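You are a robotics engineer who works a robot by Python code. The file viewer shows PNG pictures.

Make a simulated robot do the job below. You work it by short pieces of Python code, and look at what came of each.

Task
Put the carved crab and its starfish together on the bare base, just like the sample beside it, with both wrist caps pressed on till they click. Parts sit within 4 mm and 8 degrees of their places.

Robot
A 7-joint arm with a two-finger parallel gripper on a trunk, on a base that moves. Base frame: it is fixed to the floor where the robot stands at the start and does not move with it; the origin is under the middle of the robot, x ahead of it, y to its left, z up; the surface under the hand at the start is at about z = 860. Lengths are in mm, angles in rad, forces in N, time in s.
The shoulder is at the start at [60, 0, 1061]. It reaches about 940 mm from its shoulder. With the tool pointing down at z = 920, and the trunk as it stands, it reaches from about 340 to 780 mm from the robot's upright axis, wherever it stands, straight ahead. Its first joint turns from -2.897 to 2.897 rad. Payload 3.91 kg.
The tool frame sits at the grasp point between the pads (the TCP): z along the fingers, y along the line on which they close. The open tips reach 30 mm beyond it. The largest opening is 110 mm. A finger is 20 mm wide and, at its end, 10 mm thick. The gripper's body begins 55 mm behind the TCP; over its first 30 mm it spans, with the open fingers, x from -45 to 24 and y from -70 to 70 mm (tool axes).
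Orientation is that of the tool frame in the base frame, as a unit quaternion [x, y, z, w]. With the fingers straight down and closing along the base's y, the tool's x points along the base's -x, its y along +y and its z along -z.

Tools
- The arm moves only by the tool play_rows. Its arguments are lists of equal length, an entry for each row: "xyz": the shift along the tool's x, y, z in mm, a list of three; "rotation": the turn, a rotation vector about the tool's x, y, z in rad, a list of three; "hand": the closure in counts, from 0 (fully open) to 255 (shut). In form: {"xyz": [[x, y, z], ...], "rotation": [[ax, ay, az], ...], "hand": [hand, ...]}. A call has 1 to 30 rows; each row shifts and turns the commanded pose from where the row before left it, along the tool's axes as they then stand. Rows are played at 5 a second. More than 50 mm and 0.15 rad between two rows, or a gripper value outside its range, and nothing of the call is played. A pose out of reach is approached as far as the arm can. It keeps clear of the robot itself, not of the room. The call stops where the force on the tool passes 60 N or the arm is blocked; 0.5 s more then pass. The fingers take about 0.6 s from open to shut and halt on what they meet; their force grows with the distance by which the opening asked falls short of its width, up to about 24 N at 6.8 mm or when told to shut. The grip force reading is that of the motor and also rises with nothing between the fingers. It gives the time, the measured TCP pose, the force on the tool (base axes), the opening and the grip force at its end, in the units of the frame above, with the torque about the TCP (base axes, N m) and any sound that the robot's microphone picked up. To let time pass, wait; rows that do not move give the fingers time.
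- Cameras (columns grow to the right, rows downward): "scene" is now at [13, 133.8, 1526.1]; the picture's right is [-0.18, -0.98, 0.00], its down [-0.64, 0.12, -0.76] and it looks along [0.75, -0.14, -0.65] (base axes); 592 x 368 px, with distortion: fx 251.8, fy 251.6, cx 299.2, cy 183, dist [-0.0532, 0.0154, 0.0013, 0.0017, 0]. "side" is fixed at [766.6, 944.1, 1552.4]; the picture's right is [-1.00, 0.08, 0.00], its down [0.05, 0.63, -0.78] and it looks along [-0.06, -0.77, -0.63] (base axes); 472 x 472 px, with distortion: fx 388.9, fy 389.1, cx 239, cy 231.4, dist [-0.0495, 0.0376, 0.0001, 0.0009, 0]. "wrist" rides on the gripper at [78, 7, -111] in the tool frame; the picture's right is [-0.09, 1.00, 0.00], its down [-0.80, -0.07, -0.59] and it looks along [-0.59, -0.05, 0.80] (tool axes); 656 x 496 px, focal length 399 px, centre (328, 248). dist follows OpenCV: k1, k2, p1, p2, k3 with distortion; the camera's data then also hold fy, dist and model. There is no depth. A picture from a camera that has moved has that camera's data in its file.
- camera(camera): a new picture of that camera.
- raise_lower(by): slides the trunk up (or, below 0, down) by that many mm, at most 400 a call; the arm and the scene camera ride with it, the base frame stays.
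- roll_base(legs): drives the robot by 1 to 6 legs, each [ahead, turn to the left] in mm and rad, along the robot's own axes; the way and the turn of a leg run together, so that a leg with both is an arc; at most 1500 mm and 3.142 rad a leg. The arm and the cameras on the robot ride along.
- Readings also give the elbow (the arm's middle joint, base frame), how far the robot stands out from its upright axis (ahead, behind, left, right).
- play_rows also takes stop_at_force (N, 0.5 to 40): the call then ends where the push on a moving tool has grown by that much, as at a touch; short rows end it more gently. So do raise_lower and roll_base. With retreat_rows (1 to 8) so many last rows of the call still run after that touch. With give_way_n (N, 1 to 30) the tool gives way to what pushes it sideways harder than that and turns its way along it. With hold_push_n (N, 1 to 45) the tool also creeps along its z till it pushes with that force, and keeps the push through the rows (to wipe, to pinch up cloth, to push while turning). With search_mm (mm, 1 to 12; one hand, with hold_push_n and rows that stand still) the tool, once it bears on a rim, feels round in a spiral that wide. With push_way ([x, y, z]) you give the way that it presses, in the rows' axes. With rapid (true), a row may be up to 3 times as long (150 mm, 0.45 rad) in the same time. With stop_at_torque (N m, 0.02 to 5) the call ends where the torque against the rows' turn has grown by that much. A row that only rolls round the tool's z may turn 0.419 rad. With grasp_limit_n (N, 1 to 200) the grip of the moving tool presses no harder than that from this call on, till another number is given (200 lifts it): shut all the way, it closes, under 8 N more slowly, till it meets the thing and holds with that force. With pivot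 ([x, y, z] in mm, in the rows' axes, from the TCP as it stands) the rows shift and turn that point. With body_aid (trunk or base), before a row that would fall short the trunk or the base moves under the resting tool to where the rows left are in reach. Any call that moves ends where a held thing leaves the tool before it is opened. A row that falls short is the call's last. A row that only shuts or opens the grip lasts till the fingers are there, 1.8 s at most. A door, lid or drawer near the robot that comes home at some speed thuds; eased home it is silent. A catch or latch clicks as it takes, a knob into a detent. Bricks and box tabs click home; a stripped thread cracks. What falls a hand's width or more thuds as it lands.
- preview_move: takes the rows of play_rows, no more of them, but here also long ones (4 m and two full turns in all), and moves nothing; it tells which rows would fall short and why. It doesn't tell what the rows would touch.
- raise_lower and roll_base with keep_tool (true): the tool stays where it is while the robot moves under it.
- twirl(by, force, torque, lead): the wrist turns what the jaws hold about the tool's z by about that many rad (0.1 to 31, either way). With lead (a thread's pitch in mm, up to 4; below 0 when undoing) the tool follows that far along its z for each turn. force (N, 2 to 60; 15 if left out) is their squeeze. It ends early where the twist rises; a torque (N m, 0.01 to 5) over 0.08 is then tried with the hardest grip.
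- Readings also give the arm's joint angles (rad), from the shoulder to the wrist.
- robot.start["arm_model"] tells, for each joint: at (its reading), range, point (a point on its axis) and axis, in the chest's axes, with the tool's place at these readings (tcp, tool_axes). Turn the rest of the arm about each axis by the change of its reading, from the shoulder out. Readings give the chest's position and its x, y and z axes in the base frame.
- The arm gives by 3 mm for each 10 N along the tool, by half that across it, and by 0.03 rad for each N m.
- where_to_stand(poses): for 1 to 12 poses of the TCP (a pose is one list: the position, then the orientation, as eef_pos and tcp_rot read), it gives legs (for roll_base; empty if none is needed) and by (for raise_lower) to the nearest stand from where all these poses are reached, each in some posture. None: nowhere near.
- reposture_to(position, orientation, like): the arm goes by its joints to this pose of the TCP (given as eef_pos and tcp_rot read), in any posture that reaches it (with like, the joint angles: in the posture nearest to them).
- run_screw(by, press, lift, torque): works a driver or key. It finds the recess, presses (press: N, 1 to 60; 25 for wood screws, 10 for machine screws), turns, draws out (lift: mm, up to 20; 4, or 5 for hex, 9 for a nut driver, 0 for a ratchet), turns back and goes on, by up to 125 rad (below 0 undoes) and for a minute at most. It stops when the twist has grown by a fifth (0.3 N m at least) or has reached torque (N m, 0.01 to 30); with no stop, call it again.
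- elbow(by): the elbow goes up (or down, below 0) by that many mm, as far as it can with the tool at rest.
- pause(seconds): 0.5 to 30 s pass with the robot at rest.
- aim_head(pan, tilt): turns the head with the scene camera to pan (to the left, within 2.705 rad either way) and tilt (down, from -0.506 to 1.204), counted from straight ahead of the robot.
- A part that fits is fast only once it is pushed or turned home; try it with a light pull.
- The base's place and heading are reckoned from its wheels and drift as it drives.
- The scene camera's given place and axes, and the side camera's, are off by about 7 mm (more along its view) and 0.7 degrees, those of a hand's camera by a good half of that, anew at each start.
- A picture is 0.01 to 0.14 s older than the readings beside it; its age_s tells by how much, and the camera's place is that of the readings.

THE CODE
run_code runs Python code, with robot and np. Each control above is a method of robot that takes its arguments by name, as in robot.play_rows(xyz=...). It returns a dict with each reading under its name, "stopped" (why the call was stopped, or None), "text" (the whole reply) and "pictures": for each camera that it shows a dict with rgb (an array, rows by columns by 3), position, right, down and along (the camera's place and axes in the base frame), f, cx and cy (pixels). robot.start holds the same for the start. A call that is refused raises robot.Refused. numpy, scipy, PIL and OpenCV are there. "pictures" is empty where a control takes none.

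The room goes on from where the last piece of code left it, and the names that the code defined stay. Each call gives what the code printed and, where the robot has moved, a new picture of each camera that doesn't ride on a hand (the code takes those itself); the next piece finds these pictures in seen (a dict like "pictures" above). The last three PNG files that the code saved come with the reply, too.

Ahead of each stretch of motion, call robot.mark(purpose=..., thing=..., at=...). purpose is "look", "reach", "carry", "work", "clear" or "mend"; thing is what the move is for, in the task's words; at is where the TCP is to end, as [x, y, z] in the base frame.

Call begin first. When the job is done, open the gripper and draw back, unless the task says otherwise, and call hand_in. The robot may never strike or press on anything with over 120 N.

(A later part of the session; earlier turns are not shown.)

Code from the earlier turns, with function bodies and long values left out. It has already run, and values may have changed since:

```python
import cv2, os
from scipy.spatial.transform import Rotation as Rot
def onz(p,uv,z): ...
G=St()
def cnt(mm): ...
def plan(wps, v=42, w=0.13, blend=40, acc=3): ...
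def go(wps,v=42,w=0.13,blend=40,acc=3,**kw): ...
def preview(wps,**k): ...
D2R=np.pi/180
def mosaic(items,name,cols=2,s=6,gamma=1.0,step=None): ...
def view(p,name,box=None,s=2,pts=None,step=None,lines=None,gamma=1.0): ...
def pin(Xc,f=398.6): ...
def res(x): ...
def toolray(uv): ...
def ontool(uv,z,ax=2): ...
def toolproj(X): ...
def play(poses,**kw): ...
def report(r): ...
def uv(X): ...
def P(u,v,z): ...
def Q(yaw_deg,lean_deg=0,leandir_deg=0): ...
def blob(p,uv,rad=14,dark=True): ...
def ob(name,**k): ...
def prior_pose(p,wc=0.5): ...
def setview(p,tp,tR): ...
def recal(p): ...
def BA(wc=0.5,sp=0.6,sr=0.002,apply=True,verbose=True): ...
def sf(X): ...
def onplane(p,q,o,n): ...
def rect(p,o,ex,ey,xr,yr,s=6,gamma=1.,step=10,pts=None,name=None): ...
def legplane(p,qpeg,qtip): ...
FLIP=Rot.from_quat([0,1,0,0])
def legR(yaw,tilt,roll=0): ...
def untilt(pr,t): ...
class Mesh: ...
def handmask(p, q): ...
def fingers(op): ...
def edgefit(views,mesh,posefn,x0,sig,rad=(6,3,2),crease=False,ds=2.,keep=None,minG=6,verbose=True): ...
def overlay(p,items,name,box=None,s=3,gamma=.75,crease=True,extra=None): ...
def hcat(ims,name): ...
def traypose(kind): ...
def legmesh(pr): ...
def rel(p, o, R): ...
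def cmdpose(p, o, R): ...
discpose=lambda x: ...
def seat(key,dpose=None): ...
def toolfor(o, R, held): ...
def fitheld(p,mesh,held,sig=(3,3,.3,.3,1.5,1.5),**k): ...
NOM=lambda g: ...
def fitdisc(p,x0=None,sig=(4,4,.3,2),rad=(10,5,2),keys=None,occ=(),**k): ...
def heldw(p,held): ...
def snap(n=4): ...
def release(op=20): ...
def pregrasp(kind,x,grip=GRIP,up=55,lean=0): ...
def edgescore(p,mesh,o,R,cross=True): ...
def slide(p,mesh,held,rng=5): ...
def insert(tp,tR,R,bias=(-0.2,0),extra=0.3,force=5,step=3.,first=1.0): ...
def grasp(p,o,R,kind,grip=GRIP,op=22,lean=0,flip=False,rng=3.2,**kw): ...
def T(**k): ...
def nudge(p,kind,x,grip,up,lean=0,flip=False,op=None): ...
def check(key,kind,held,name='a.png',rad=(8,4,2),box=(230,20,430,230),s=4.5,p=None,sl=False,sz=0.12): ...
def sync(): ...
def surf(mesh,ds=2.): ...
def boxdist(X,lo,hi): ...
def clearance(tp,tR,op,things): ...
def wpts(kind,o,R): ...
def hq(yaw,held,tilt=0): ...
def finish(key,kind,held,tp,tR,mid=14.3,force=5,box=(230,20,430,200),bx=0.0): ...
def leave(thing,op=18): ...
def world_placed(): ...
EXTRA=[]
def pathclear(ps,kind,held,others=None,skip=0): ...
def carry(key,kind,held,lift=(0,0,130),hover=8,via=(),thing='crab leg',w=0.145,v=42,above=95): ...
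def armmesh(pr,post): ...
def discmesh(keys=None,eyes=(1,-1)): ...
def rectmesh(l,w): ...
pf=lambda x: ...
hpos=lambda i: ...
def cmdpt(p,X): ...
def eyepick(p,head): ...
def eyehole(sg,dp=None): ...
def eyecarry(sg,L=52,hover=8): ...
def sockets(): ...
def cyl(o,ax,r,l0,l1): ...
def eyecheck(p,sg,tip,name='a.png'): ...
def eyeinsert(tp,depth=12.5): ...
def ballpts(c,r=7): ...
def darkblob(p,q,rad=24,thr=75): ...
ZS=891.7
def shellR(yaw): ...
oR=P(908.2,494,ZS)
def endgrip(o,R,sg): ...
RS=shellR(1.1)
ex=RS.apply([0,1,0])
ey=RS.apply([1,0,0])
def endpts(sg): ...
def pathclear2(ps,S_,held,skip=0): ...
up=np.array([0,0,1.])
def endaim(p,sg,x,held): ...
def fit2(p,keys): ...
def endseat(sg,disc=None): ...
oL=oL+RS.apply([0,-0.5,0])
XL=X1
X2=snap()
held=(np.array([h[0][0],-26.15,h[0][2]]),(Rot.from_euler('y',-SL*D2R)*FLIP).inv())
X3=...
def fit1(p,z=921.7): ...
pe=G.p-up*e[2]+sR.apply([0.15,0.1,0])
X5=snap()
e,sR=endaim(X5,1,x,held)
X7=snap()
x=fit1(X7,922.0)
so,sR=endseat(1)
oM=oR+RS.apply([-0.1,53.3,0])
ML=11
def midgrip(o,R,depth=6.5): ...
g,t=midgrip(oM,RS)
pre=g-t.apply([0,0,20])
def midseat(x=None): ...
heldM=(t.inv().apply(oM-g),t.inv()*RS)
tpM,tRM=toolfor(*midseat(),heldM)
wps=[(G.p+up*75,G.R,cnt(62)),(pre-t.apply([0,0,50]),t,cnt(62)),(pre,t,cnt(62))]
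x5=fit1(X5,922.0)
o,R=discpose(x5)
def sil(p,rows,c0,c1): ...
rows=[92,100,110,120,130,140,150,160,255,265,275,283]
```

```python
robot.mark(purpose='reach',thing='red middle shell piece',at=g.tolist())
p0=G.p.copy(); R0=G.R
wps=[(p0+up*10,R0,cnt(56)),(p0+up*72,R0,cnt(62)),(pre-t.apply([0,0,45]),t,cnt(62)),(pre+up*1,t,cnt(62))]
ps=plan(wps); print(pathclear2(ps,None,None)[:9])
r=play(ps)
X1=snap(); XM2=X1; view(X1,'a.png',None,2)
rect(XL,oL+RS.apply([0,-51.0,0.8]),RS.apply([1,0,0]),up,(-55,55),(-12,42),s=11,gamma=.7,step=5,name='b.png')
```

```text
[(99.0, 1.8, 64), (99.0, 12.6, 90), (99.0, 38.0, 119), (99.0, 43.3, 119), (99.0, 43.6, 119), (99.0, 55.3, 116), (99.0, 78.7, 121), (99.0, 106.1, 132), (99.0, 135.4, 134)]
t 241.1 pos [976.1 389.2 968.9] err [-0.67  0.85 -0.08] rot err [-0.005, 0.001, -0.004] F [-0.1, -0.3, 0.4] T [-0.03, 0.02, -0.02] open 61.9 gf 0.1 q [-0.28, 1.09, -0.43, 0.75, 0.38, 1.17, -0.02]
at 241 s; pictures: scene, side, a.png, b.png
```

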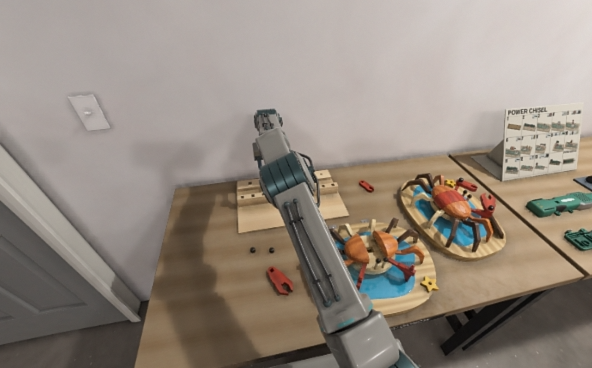

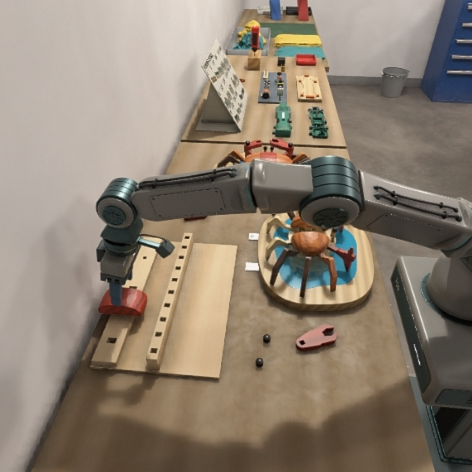

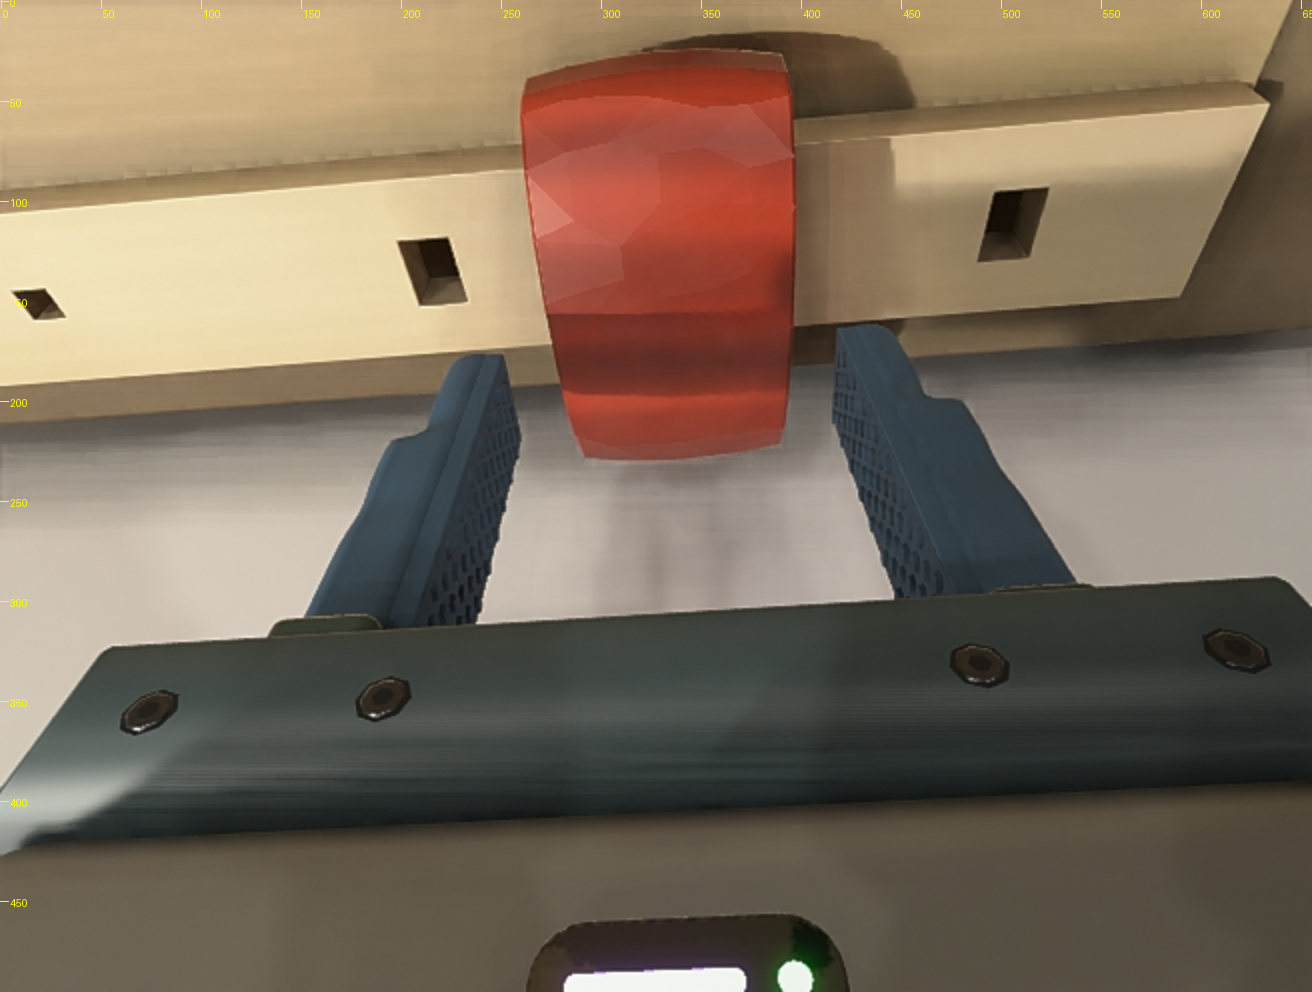

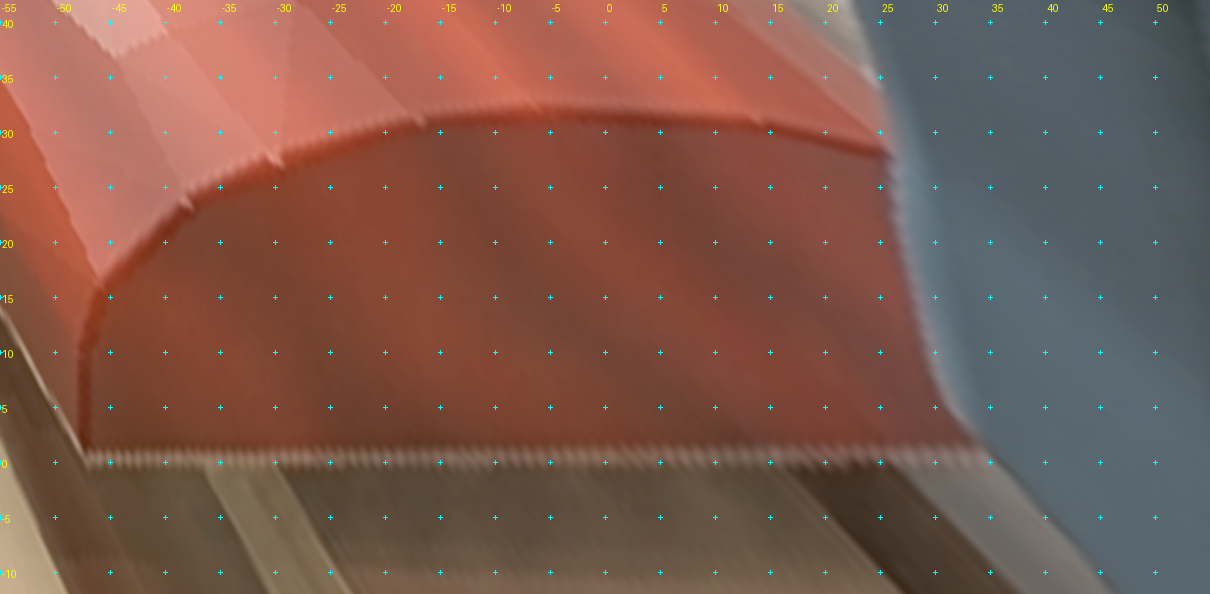

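```python
p=XM2
a=rect(p,oM+[0,0,882.7-ZS],ex,ey,(-80,100),(-30,30),s=7,gamma=.8,step=5,name='a.png')
mosaic([(p,(245,20,285,60)),(p,(370,8,410,48))],'b.png',cols=2,s=10)
for px in [(262.5,38.5),(391,27)]:
    for dz in (0,1): print(px,dz,RS.inv().apply(onz(p,px,ZS+dz)-oM).round(2))
print(RS.inv().apply(p['tpa']-oM), RS.inv().apply(pre-oM))
```

```text
(262.5, 38.5) 0 [-46.52 -24.87   0.  ]
(262.5, 38.5) 1 [-46.87 -24.7    1.  ]
(391, 27) 0 [-46.38  26.38   0.  ]
(391, 27) 1 [-46.73  26.24   1.  ]
[-10.34   0.5   77.57] [-9.54 -0.   76.28]
at 241 s; pictures: a.png, b.png
```

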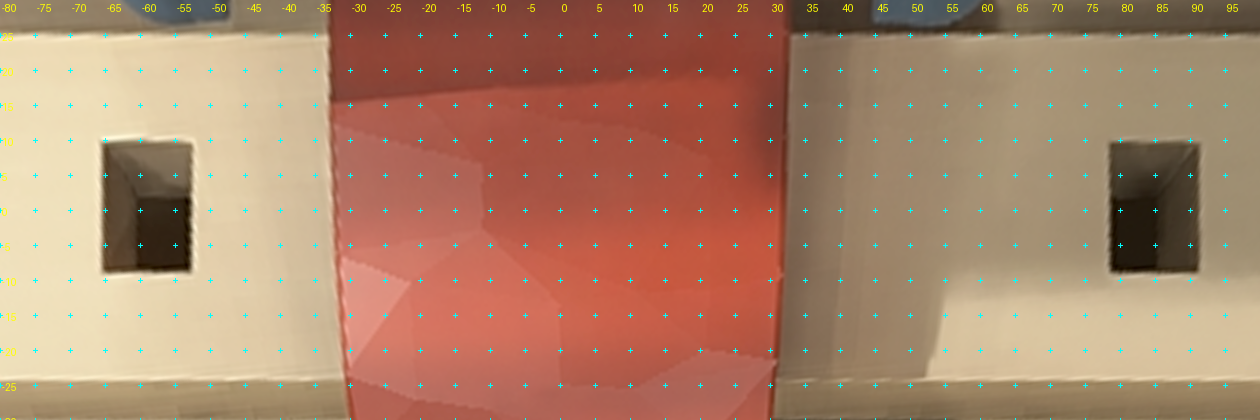

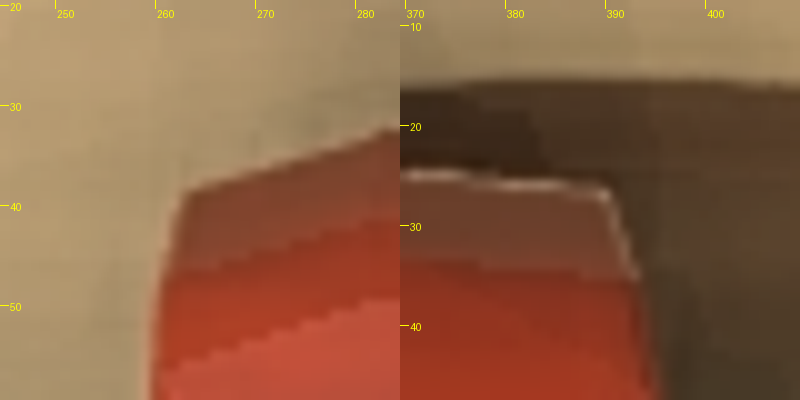

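```python
oM=oM+RS.apply([0.5,0.75,0])
g,t=midgrip(oM,RS,depth=8.2)
r=go([(g+up*2.0+RS.apply([0.5,0,0]),t,cnt(60))],v=10,acc=2,stop_at_force=8)
X1=snap(); print(RS.inv().apply(X1['tpa']-g)); view(X1,'a.png',(200,20,460,300),3.5)
```

```text
t 242.5 pos [983.2 387.7 948.1] err [ 1.55 -0.67 -0.55] rot err [-0.005, 0.001, -0.004] F [-0.4, 0.1, -0.2] T [0.0, 0.02, 0.02] open 61.2 gf 0.1 q [-0.27, 1.13, -0.42, 0.71, 0.39, 1.16, -0.02]
[ 1.93 -0.91  1.3 ]
at 243 s; pictures: scene, side, a.png
```

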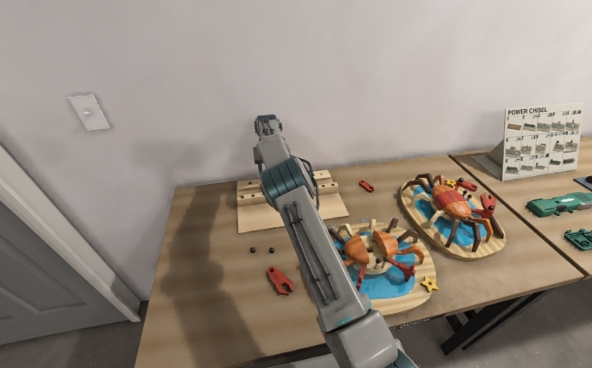

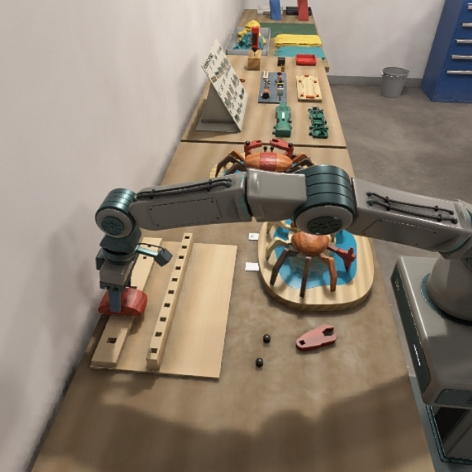

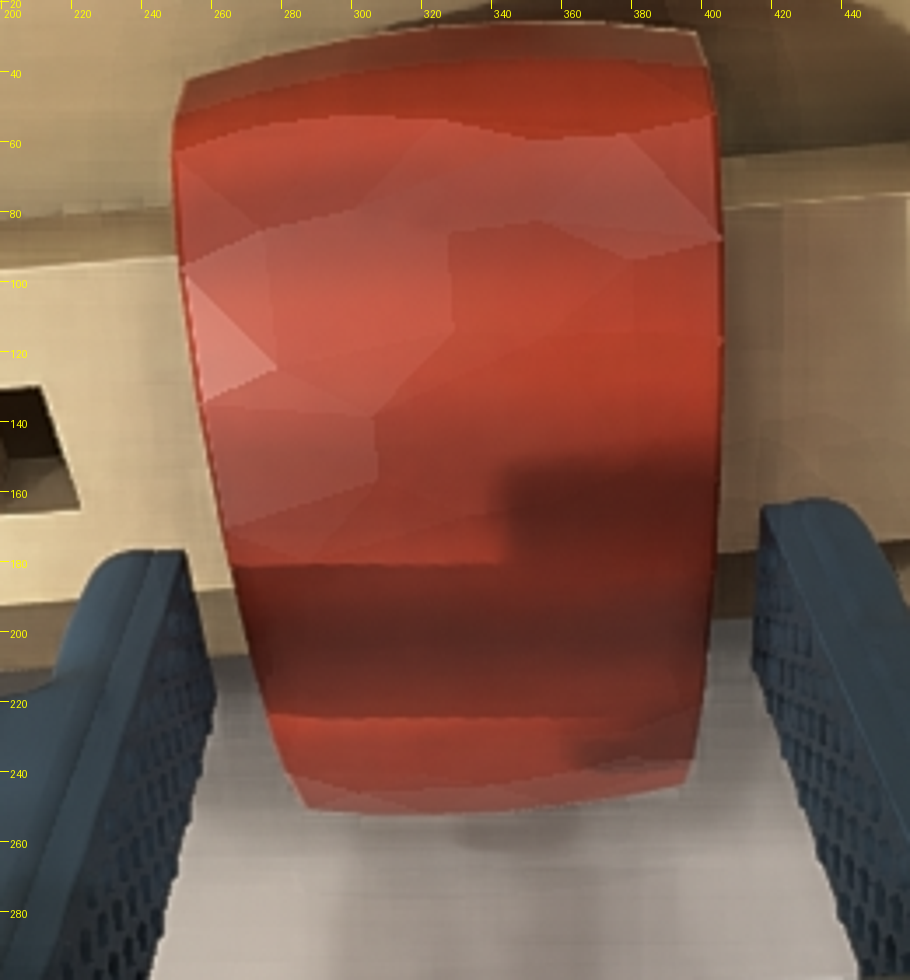

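```python
g2=G.p+RS.apply([-0.6,0.5,-0.6])
r=play([(g2,t,cnt(55)),(g2,t,cnt(55)),(g2,t,255)])
X2=snap(); print(RS.inv().apply(X2['tpa']-g)); p=X2
a=rect(p,oM+[0,0,882.7-ZS],ex,ey,(-80,100),(-30,30),s=7,gamma=.8,step=5,name='a.png')
mosaic([(p,(232,22,272,62)),(p,(378,10,418,50))],'b.png',cols=2,s=10)
```

```text
t 244.1 pos [981.8 388.6 947.1] err [ 0.67 -0.35 -0.95] rot err [-0.005, 0.001, -0.004] F [0.6, -0.6, 0.9] T [-0.01, 0.01, -0.01] open 50.7 gf 24.3 q [-0.27, 1.13, -0.42, 0.72, 0.39, 1.15, -0.02]
   > mean force: [-0.25, -0.11, 0.02]
[ 0.51 -0.57 -0.11]
at 244 s; pictures: scene, side, a.png, b.png
```

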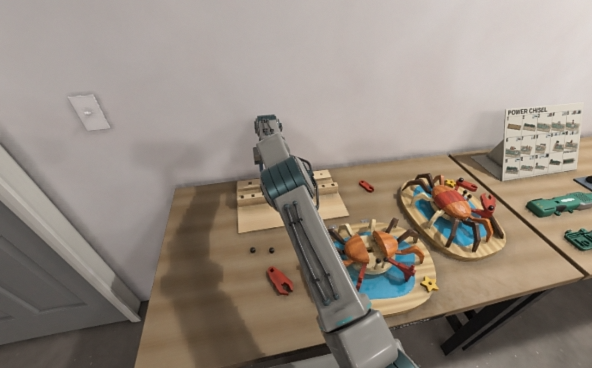

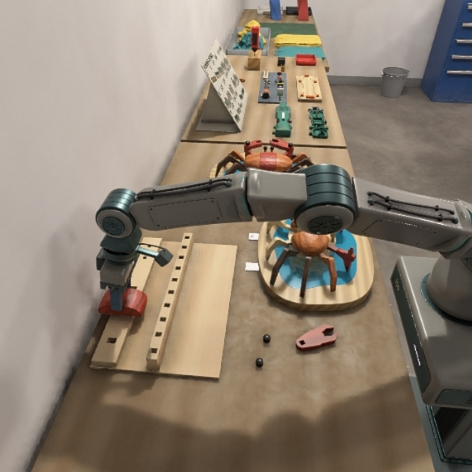

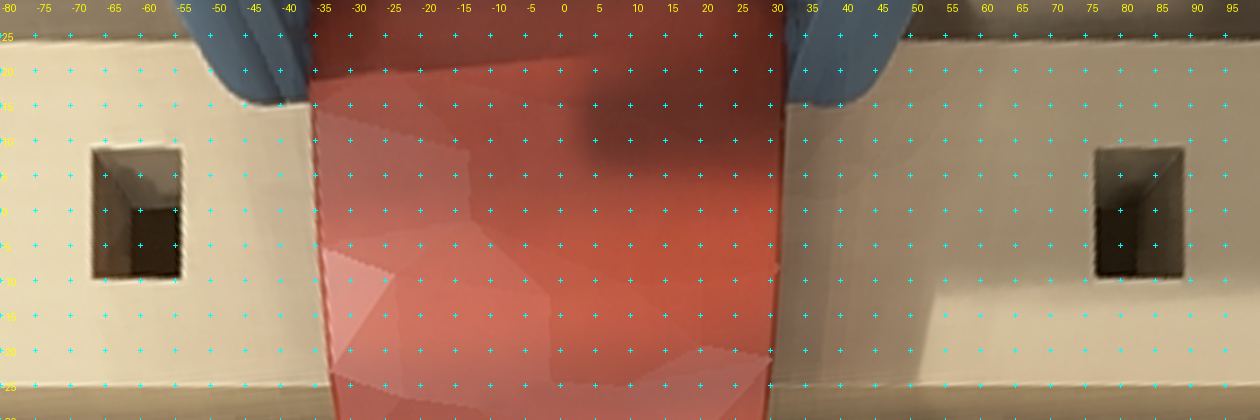

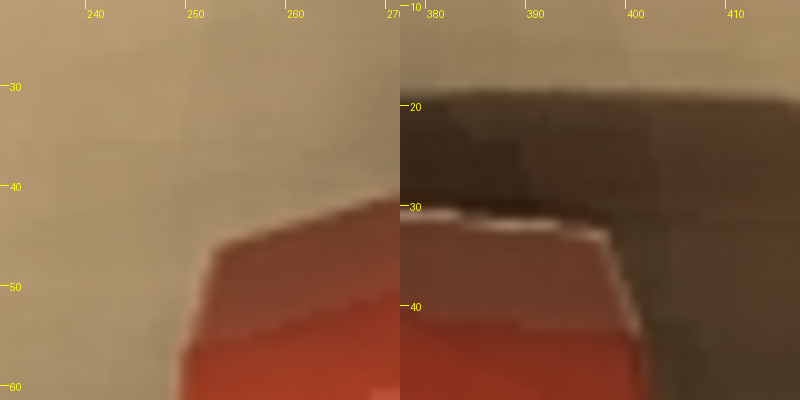

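```python
cs_=[X2['tRa'].inv().apply(onz(X2,px,ZS)-X2['tpa']) for px in [(252.6,46),(398.4,32.5)]]; print(np.round(cs_,2), [RS.inv().apply(onz(X2,px,ZS)-oM).round(2) for px in [(252.6,46),(398.4,32.5)]])
h=rel(X2,oM+RS.apply([-0.45,0,0]),RS)
held=(np.array([h[0][0],0,h[0][2]]),(Rot.from_euler('y',-ML*D2R)*FLIP).inv()); print(h[0],(held[1].inv()*h[1]).as_rotvec()/D2R)
tp,tR=toolfor(*midseat(),held)
def midpts():
    pts=[]
    for y,hw in [(-25.6,46.9),(-13,48.6),(0,49.2),(13,48.6),(25.6,46.9)]:
        for a in np.linspace(0,np.pi,15): pts.append((hw*np.cos(a),y,10.5+22*np.sin(a)))
        for x in np.linspace(-hw,hw,15): pts.append((x,y,0))
    for x in (-9,0,9):
        for y in (-9,0,9):
            for z in (-23,-15,-7): pts.append((x,y,z))
    return np.array(pts,float)
wps=[(G.p+up*135,G.R,255),(tp+up*110,tR,255),(tp+up*39,tR,255)]
print(pathclear2(plan(wps),midpts(),held))
robot.mark(purpose='carry',thing='red middle shell piece',at=(tp+up*9).tolist())
p0=G.p.copy()
r=play([(p0+up*k,G.R,255) for k in (5,10,15,20)],stop_at_force=10)
if not r['stopped']:
    r=go([(p0+up*135,G.R,255),(tp+up*110,tR,255),(tp+up*39,tR,255)])
    X3=snap(); view(X3,'a.png',None,2)
```

```text
[[ 51.58 -25.37  45.97]
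 [ 51.77  25.59  45.65]] [array([-47.16, -26.07,   0.  ]), array([-47.21,  24.9 ,   0.  ])]
[ 5.8   0.88 54.74] [0.31 0.01 0.23]
[(281.2, 314.6, 228), (284.2, 319.5, 241), (290.6, 327.9, 264), (294.3, 333.5, 285), (278.8, 319.3, 282), (245.1, 286.7, 259), (211.0, 253.9, 235), (179.3, 223.5, 216), (150.3, 195.8, 203), (123.2, 168.6, 197), (97.7, 142.5, 192), (79.9, 121.0, 182), (66.7, 104.4, 178), (65.4, 99.5, 180), (56.0, 102.6, 179), (49.3, 94.6, 177), (28.1, 69.3, 151), (17.7, 42.8, 124), (5.3, 29.4, 111)]
t 245.4 pos [981.2 387.4 968. ] err [ 0.07 -1.55 -0.05] rot err [-0.005, 0.001, -0.004] F [0.4, 0.6, -0.3] T [0.01, 0.0, -0.01] open 50.7 gf 24.1 q [-0.27, 1.12, -0.42, 0.69, 0.38, 1.2, -0.01]
t 249.3 pos [ 536.   215.9 1025.5] err [-1.96 -0.81  1.11] rot err [-0.001, 0.005, -0.006] F [0.5, 0.3, -1.1] T [0.03, -0.06, -0.03] open 50.7 gf 24.3 q [-0.18, 0.02, -0.67, 2.31, 0.17, 0.65, -0.63]
at 249 s; pictures: scene, side, a.png
```

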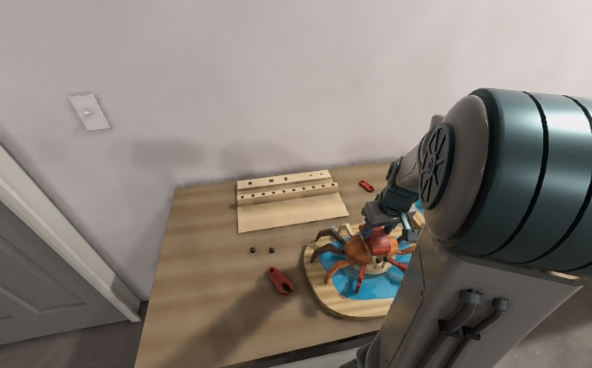

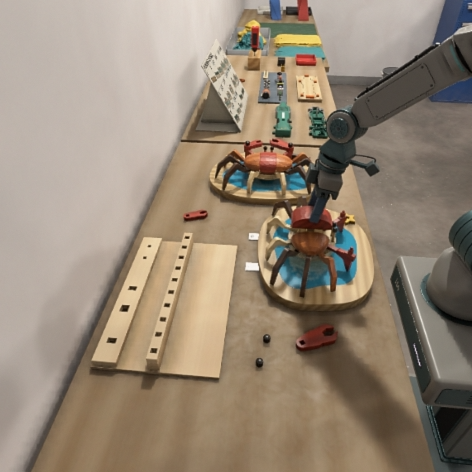

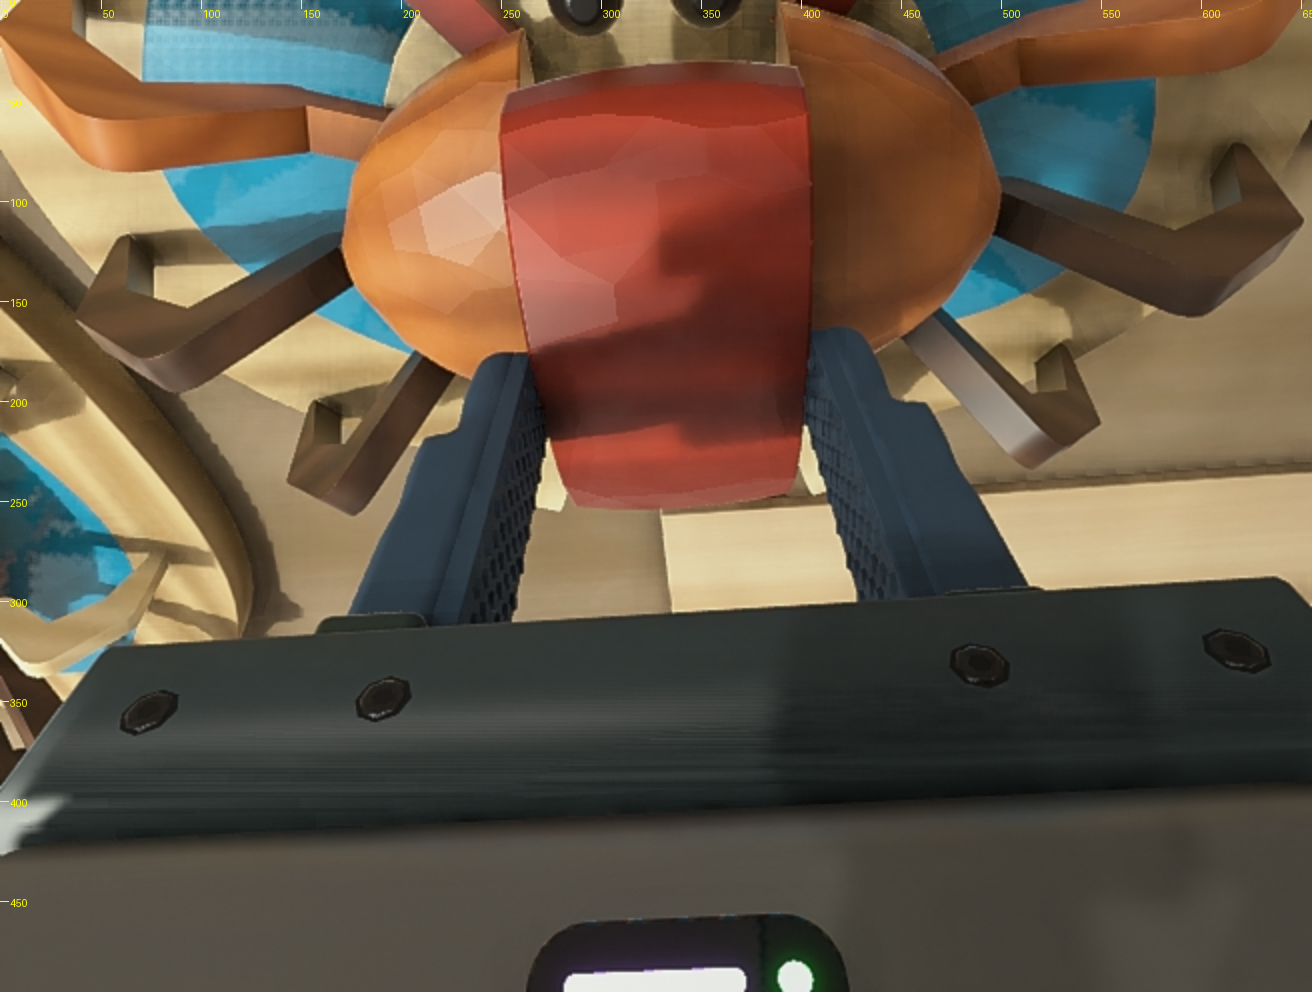

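```python
x7=fit1(X7,921.8); o,R=discpose(x7); cL=R.inv().apply(onz(X7,(249.7,87.5),o[2]+9.05)-o); print(cL)
cR=np.array([-46.9,-26.6,9.05])
mosaic([(X3,(235,0,285,60)),(X3,(365,0,415,60))],'a.png',cols=2,s=12,gamma=.7)
o,R=discpose(G.disc)
rect(X3,o+up*9.05,R.apply([0,1,0]),R.apply([1,0,0]),(-90,90),(-55,25),s=7,gamma=.7,step=5,name='b.png')
ho,hR=heldw(X3,held); so,sR=midseat(); print(sR.inv().apply(ho-so),(sR.inv()*hR).as_rotvec()/D2R)
```

```text
fit [497.68 304.87 921.8    1.15] n 32 med|e| 0.1
[-47.15  26.96   9.05]
[-1.75 -1.46 40.74] [-0.07  0.16 -0.29]
at 249 s; pictures: a.png, b.png
```

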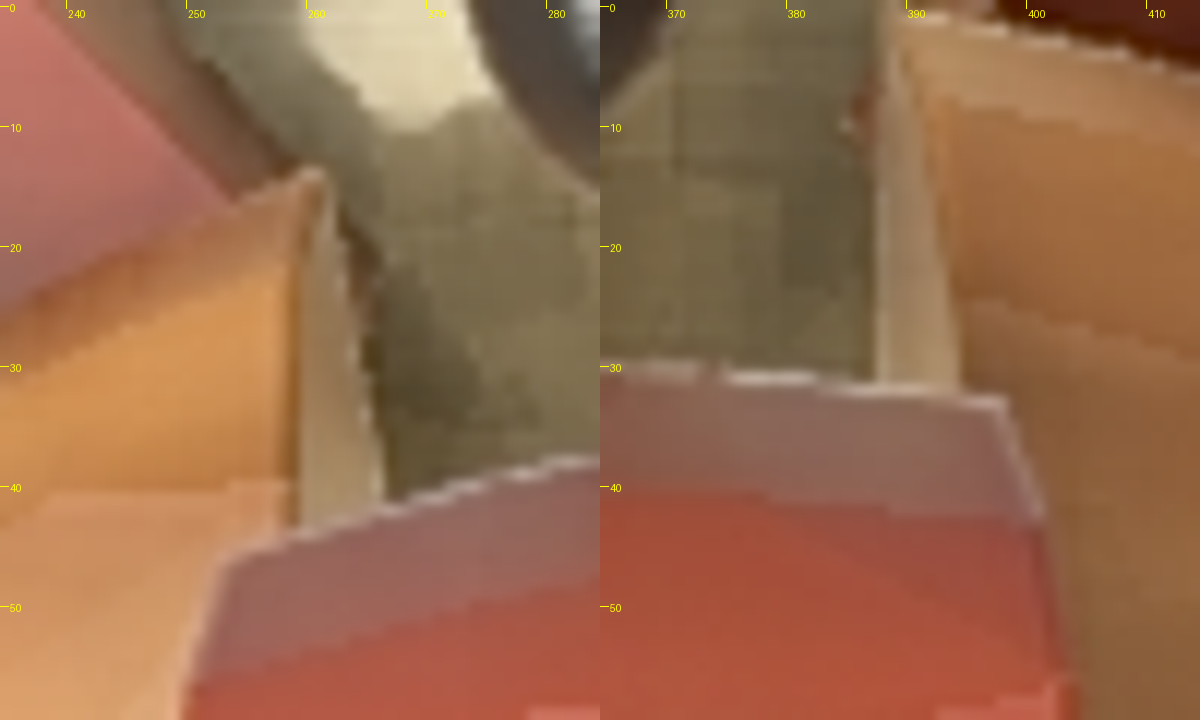

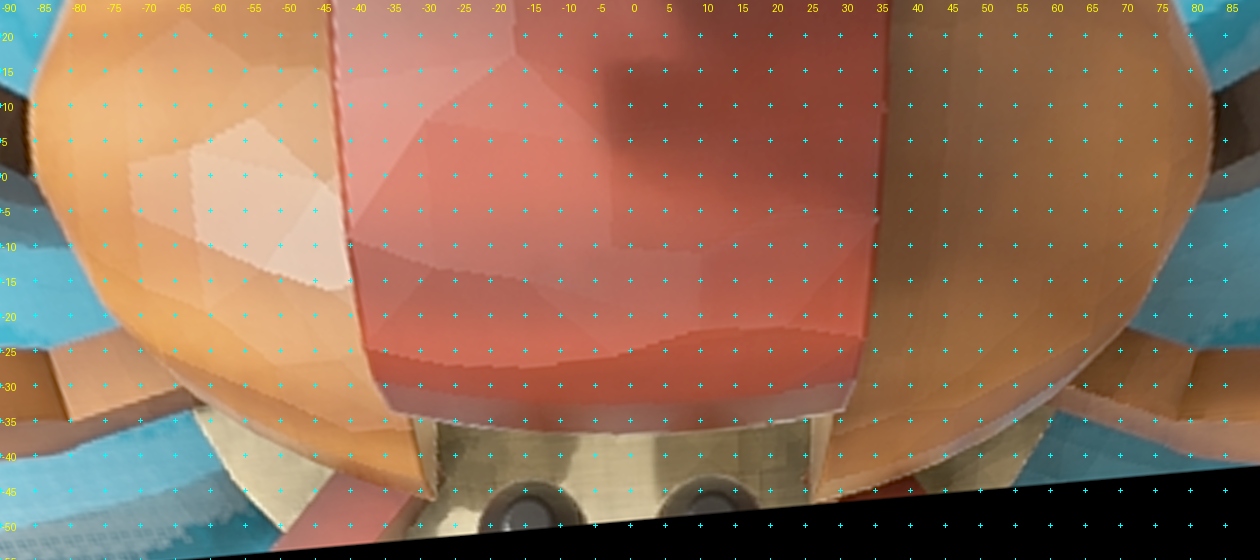

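```python
p1=G.p+sR.apply([1.7,0.4,-5.5])
r=play([(G.p*.4+p1*.6,G.R,255),(p1,G.R,255)],stop_at_force=4)
X4=snap()
def midlook(p,name='a.png'):
    o,R=discpose(G.disc)
    rect(p,o+up*9.05,R.apply([0,1,0]),R.apply([1,0,0]),(-40,40),(-55,-28),s=16,gamma=.7,step=5,name=name)
    ho,hR=heldw(p,held); so,sR=midseat(); print(sR.inv().apply(ho-so),(sR.inv()*hR).as_rotvec()/D2R)
midlook(X4)
```

```text
t 250.3 pos [ 539.6  218.1 1019.2] err [-0.1   1.25  0.31] rot err [-0.001, 0.005, -0.006] F [-0.6, -0.4, -1.4] T [0.02, 0.02, -0.01] open 50.7 gf 23.9 q [-0.18, 0.04, -0.66, 2.32, 0.2, 0.63, -0.65]
[ 1.5   0.51 33.98] [-0.13  0.23 -0.32]
at 250 s; pictures: scene, side, a.png
```

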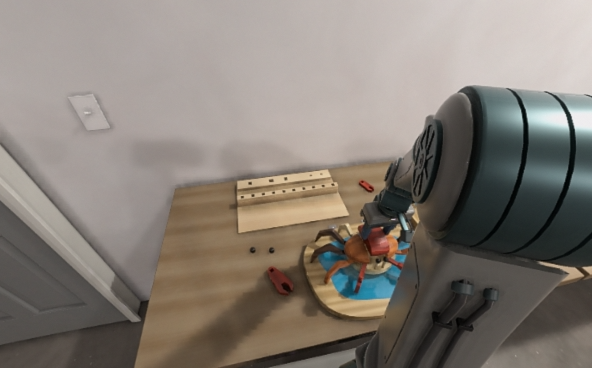

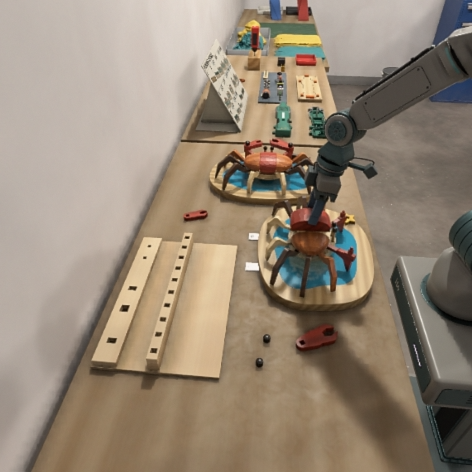

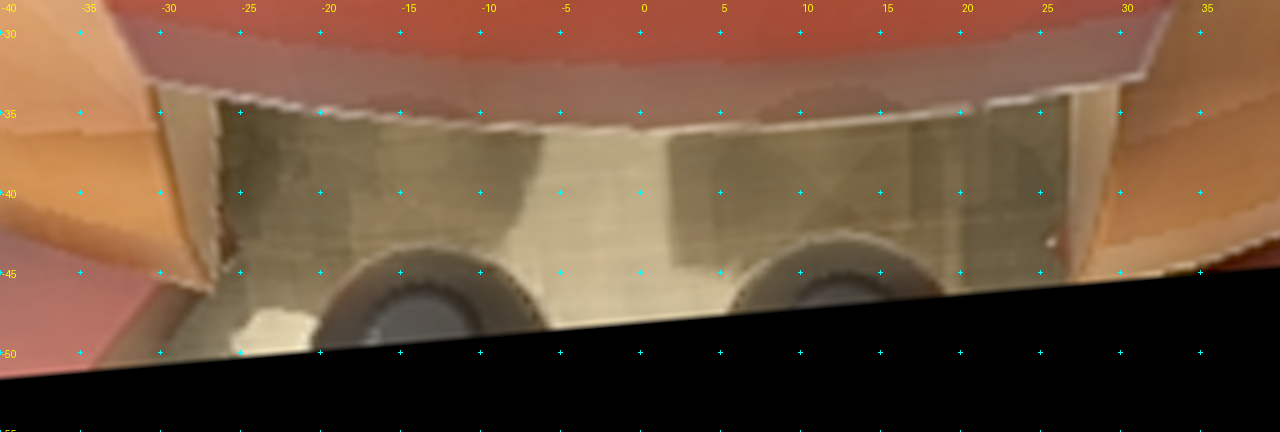

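```python
pe=G.p-up*34.0+sR.apply([-0.35,-0.2,0])
r=play([(pe+up*k,G.R,255) for k in [32.5,30,27,23,19,17]],stop_at_force=4)
print('left',(G.p-pe)[2])
X5=snap(); midlook(X5)
```

```text
t 251.8 pos [ 540.9  217.3 1002.6] err [1.57 0.59 0.71] rot err [-0.001, 0.005, -0.006] F [0.9, 0.2, -1.4] T [0.01, 0.03, 0.01] open 50.7 gf 23.5 q [-0.16, 0.09, -0.66, 2.34, 0.26, 0.58, -0.71]
left 17.0
[ 2.01  0.26 16.97] [-0.03  0.2  -0.3 ]
at 252 s; pictures: scene, side, a.png
```

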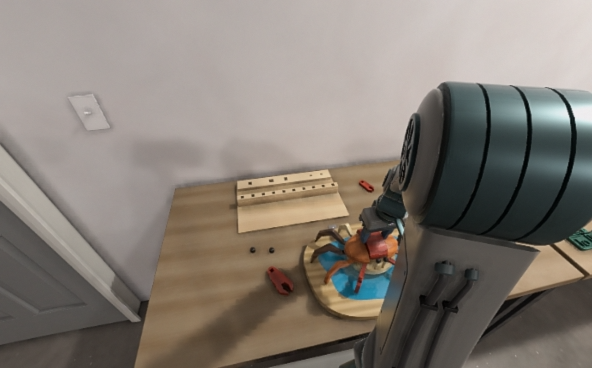

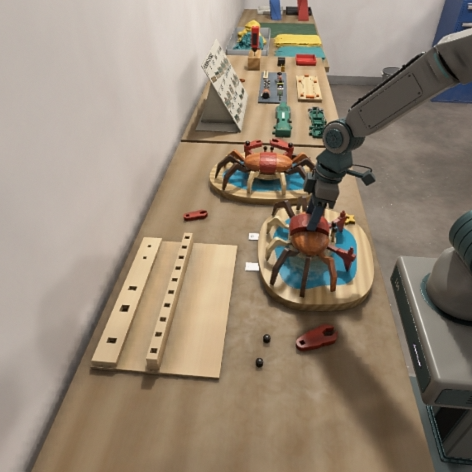

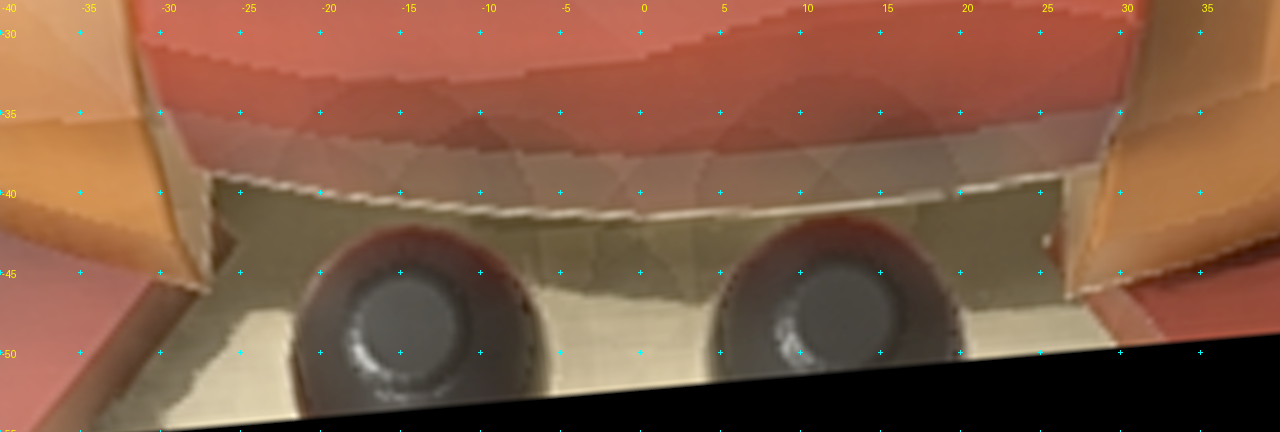

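```python
r=play([(G.p+sR.apply([-0.8,-0.25,-1.5]),G.R,255)],stop_at_force=4)
X5=snap(); midlook(X5)
```

```text
t 252.3 pos [ 538.6  215.6 1000.9] err [ 0.1  -0.98  0.51] rot err [-0.001, 0.003, -0.006] F [2.5, 0.7, 1.9] T [-0.06, -0.11, 0.0] open 50.7 gf 23.9 q [-0.16, 0.09, -0.66, 2.34, 0.27, 0.58, -0.72]
[ 0.83 -0.9  15.46] [-0.05  0.1  -0.29]
at 252 s; pictures: scene, side, a.png
```

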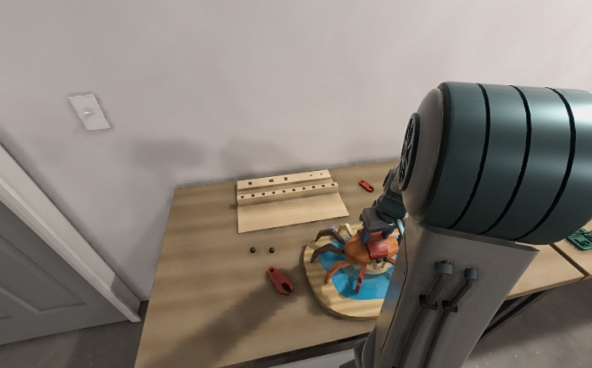

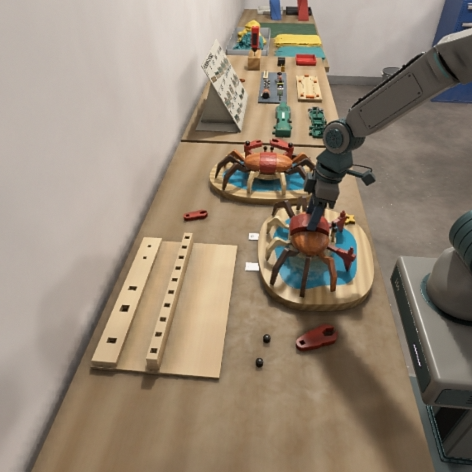

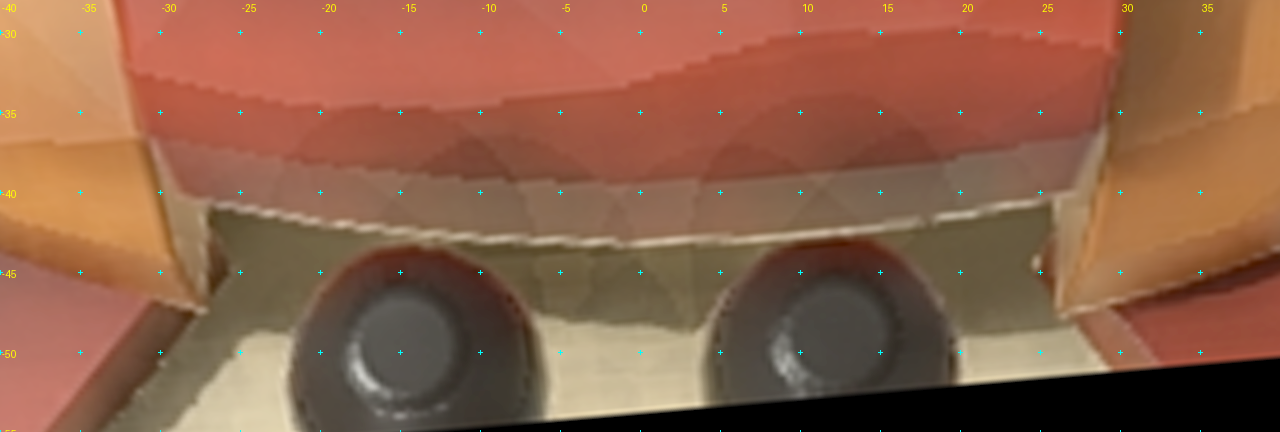

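```python
r=robot.pause(seconds=1.0); print(r['text'][:260])
Ts=[robot.camera(camera='wrist').get('ft_torque') for i in range(6)]; print(Ts)
G.last=r; X6=snap(); view(X6,'a.png',(150,0,510,290),3.5,gamma=.75)
a=X5['rgb'].astype(int); b=X3['rgb'].astype(int)
mosaic([(X3,(232,22,272,62)),(X6,(232,22,272,62)),(X3,(378,10,418,50)),(X6,(378,10,418,50))],'b.png',cols=4,s=8)
```

```text
clock: 253.3
eef_pos: [538.1, 216.4, 1001.4]
tcp_rot: [0.075, 0.993, -0.008, 0.095]
ft_force: [1.5, 0.3, 1.3]
mean force: [0.81, -0.08, 1.8]
ft_torque: [-0.06, -0.09, 0.02]
opening: 50.7
gripper_force: 24.0
joint angles: [-0.159, 0.087, -0.656, 2.34, 0.265, 0.
[None, None, None, None, None, None]
at 253 s; pictures: scene, side, a.png, b.png
```

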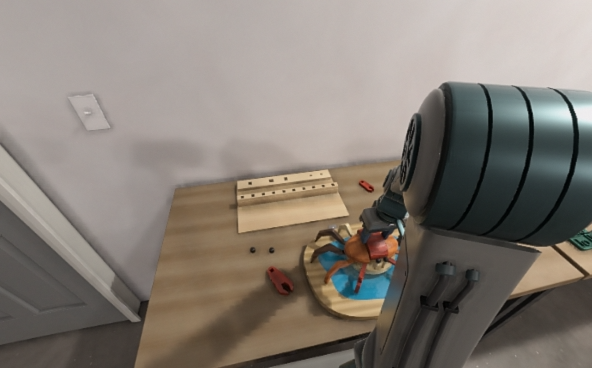

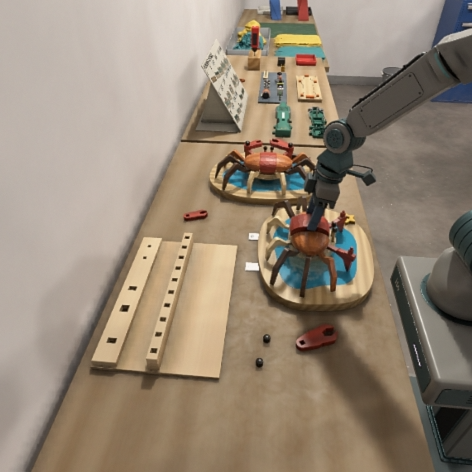

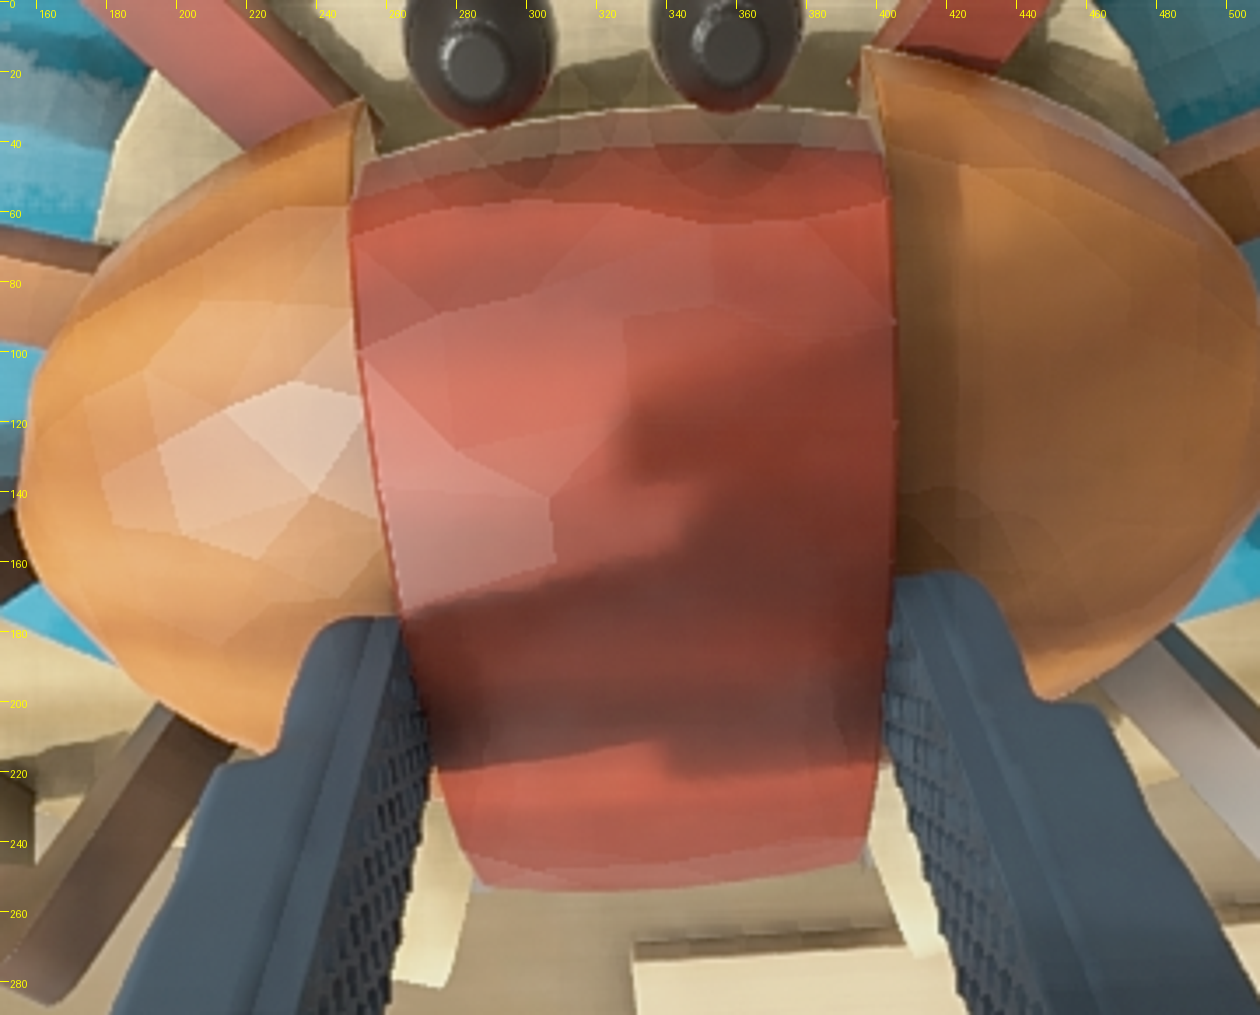

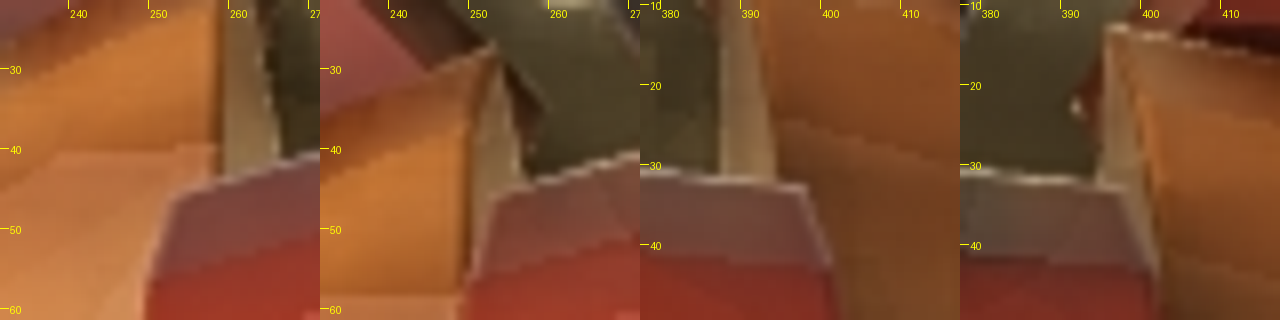

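```python
r=play([(G.p+sR.apply([-0.2,0.1,1.2]),G.R,255)])
X5=snap(); midlook(X5)
```

```text
t 253.8 pos [ 537.2  217.  1001.8] err [-1.12  0.29  0.21] rot err [-0.001, 0.003, -0.004] F [-0.3, -0.2, -1.5] T [0.04, -0.01, 0.05] open 50.7 gf 23.9 q [-0.16, 0.08, -0.66, 2.34, 0.26, 0.58, -0.71]
[-1.08  0.14 16.26] [-0.1   0.21 -0.19]
at 254 s; pictures: scene, side, a.png
```

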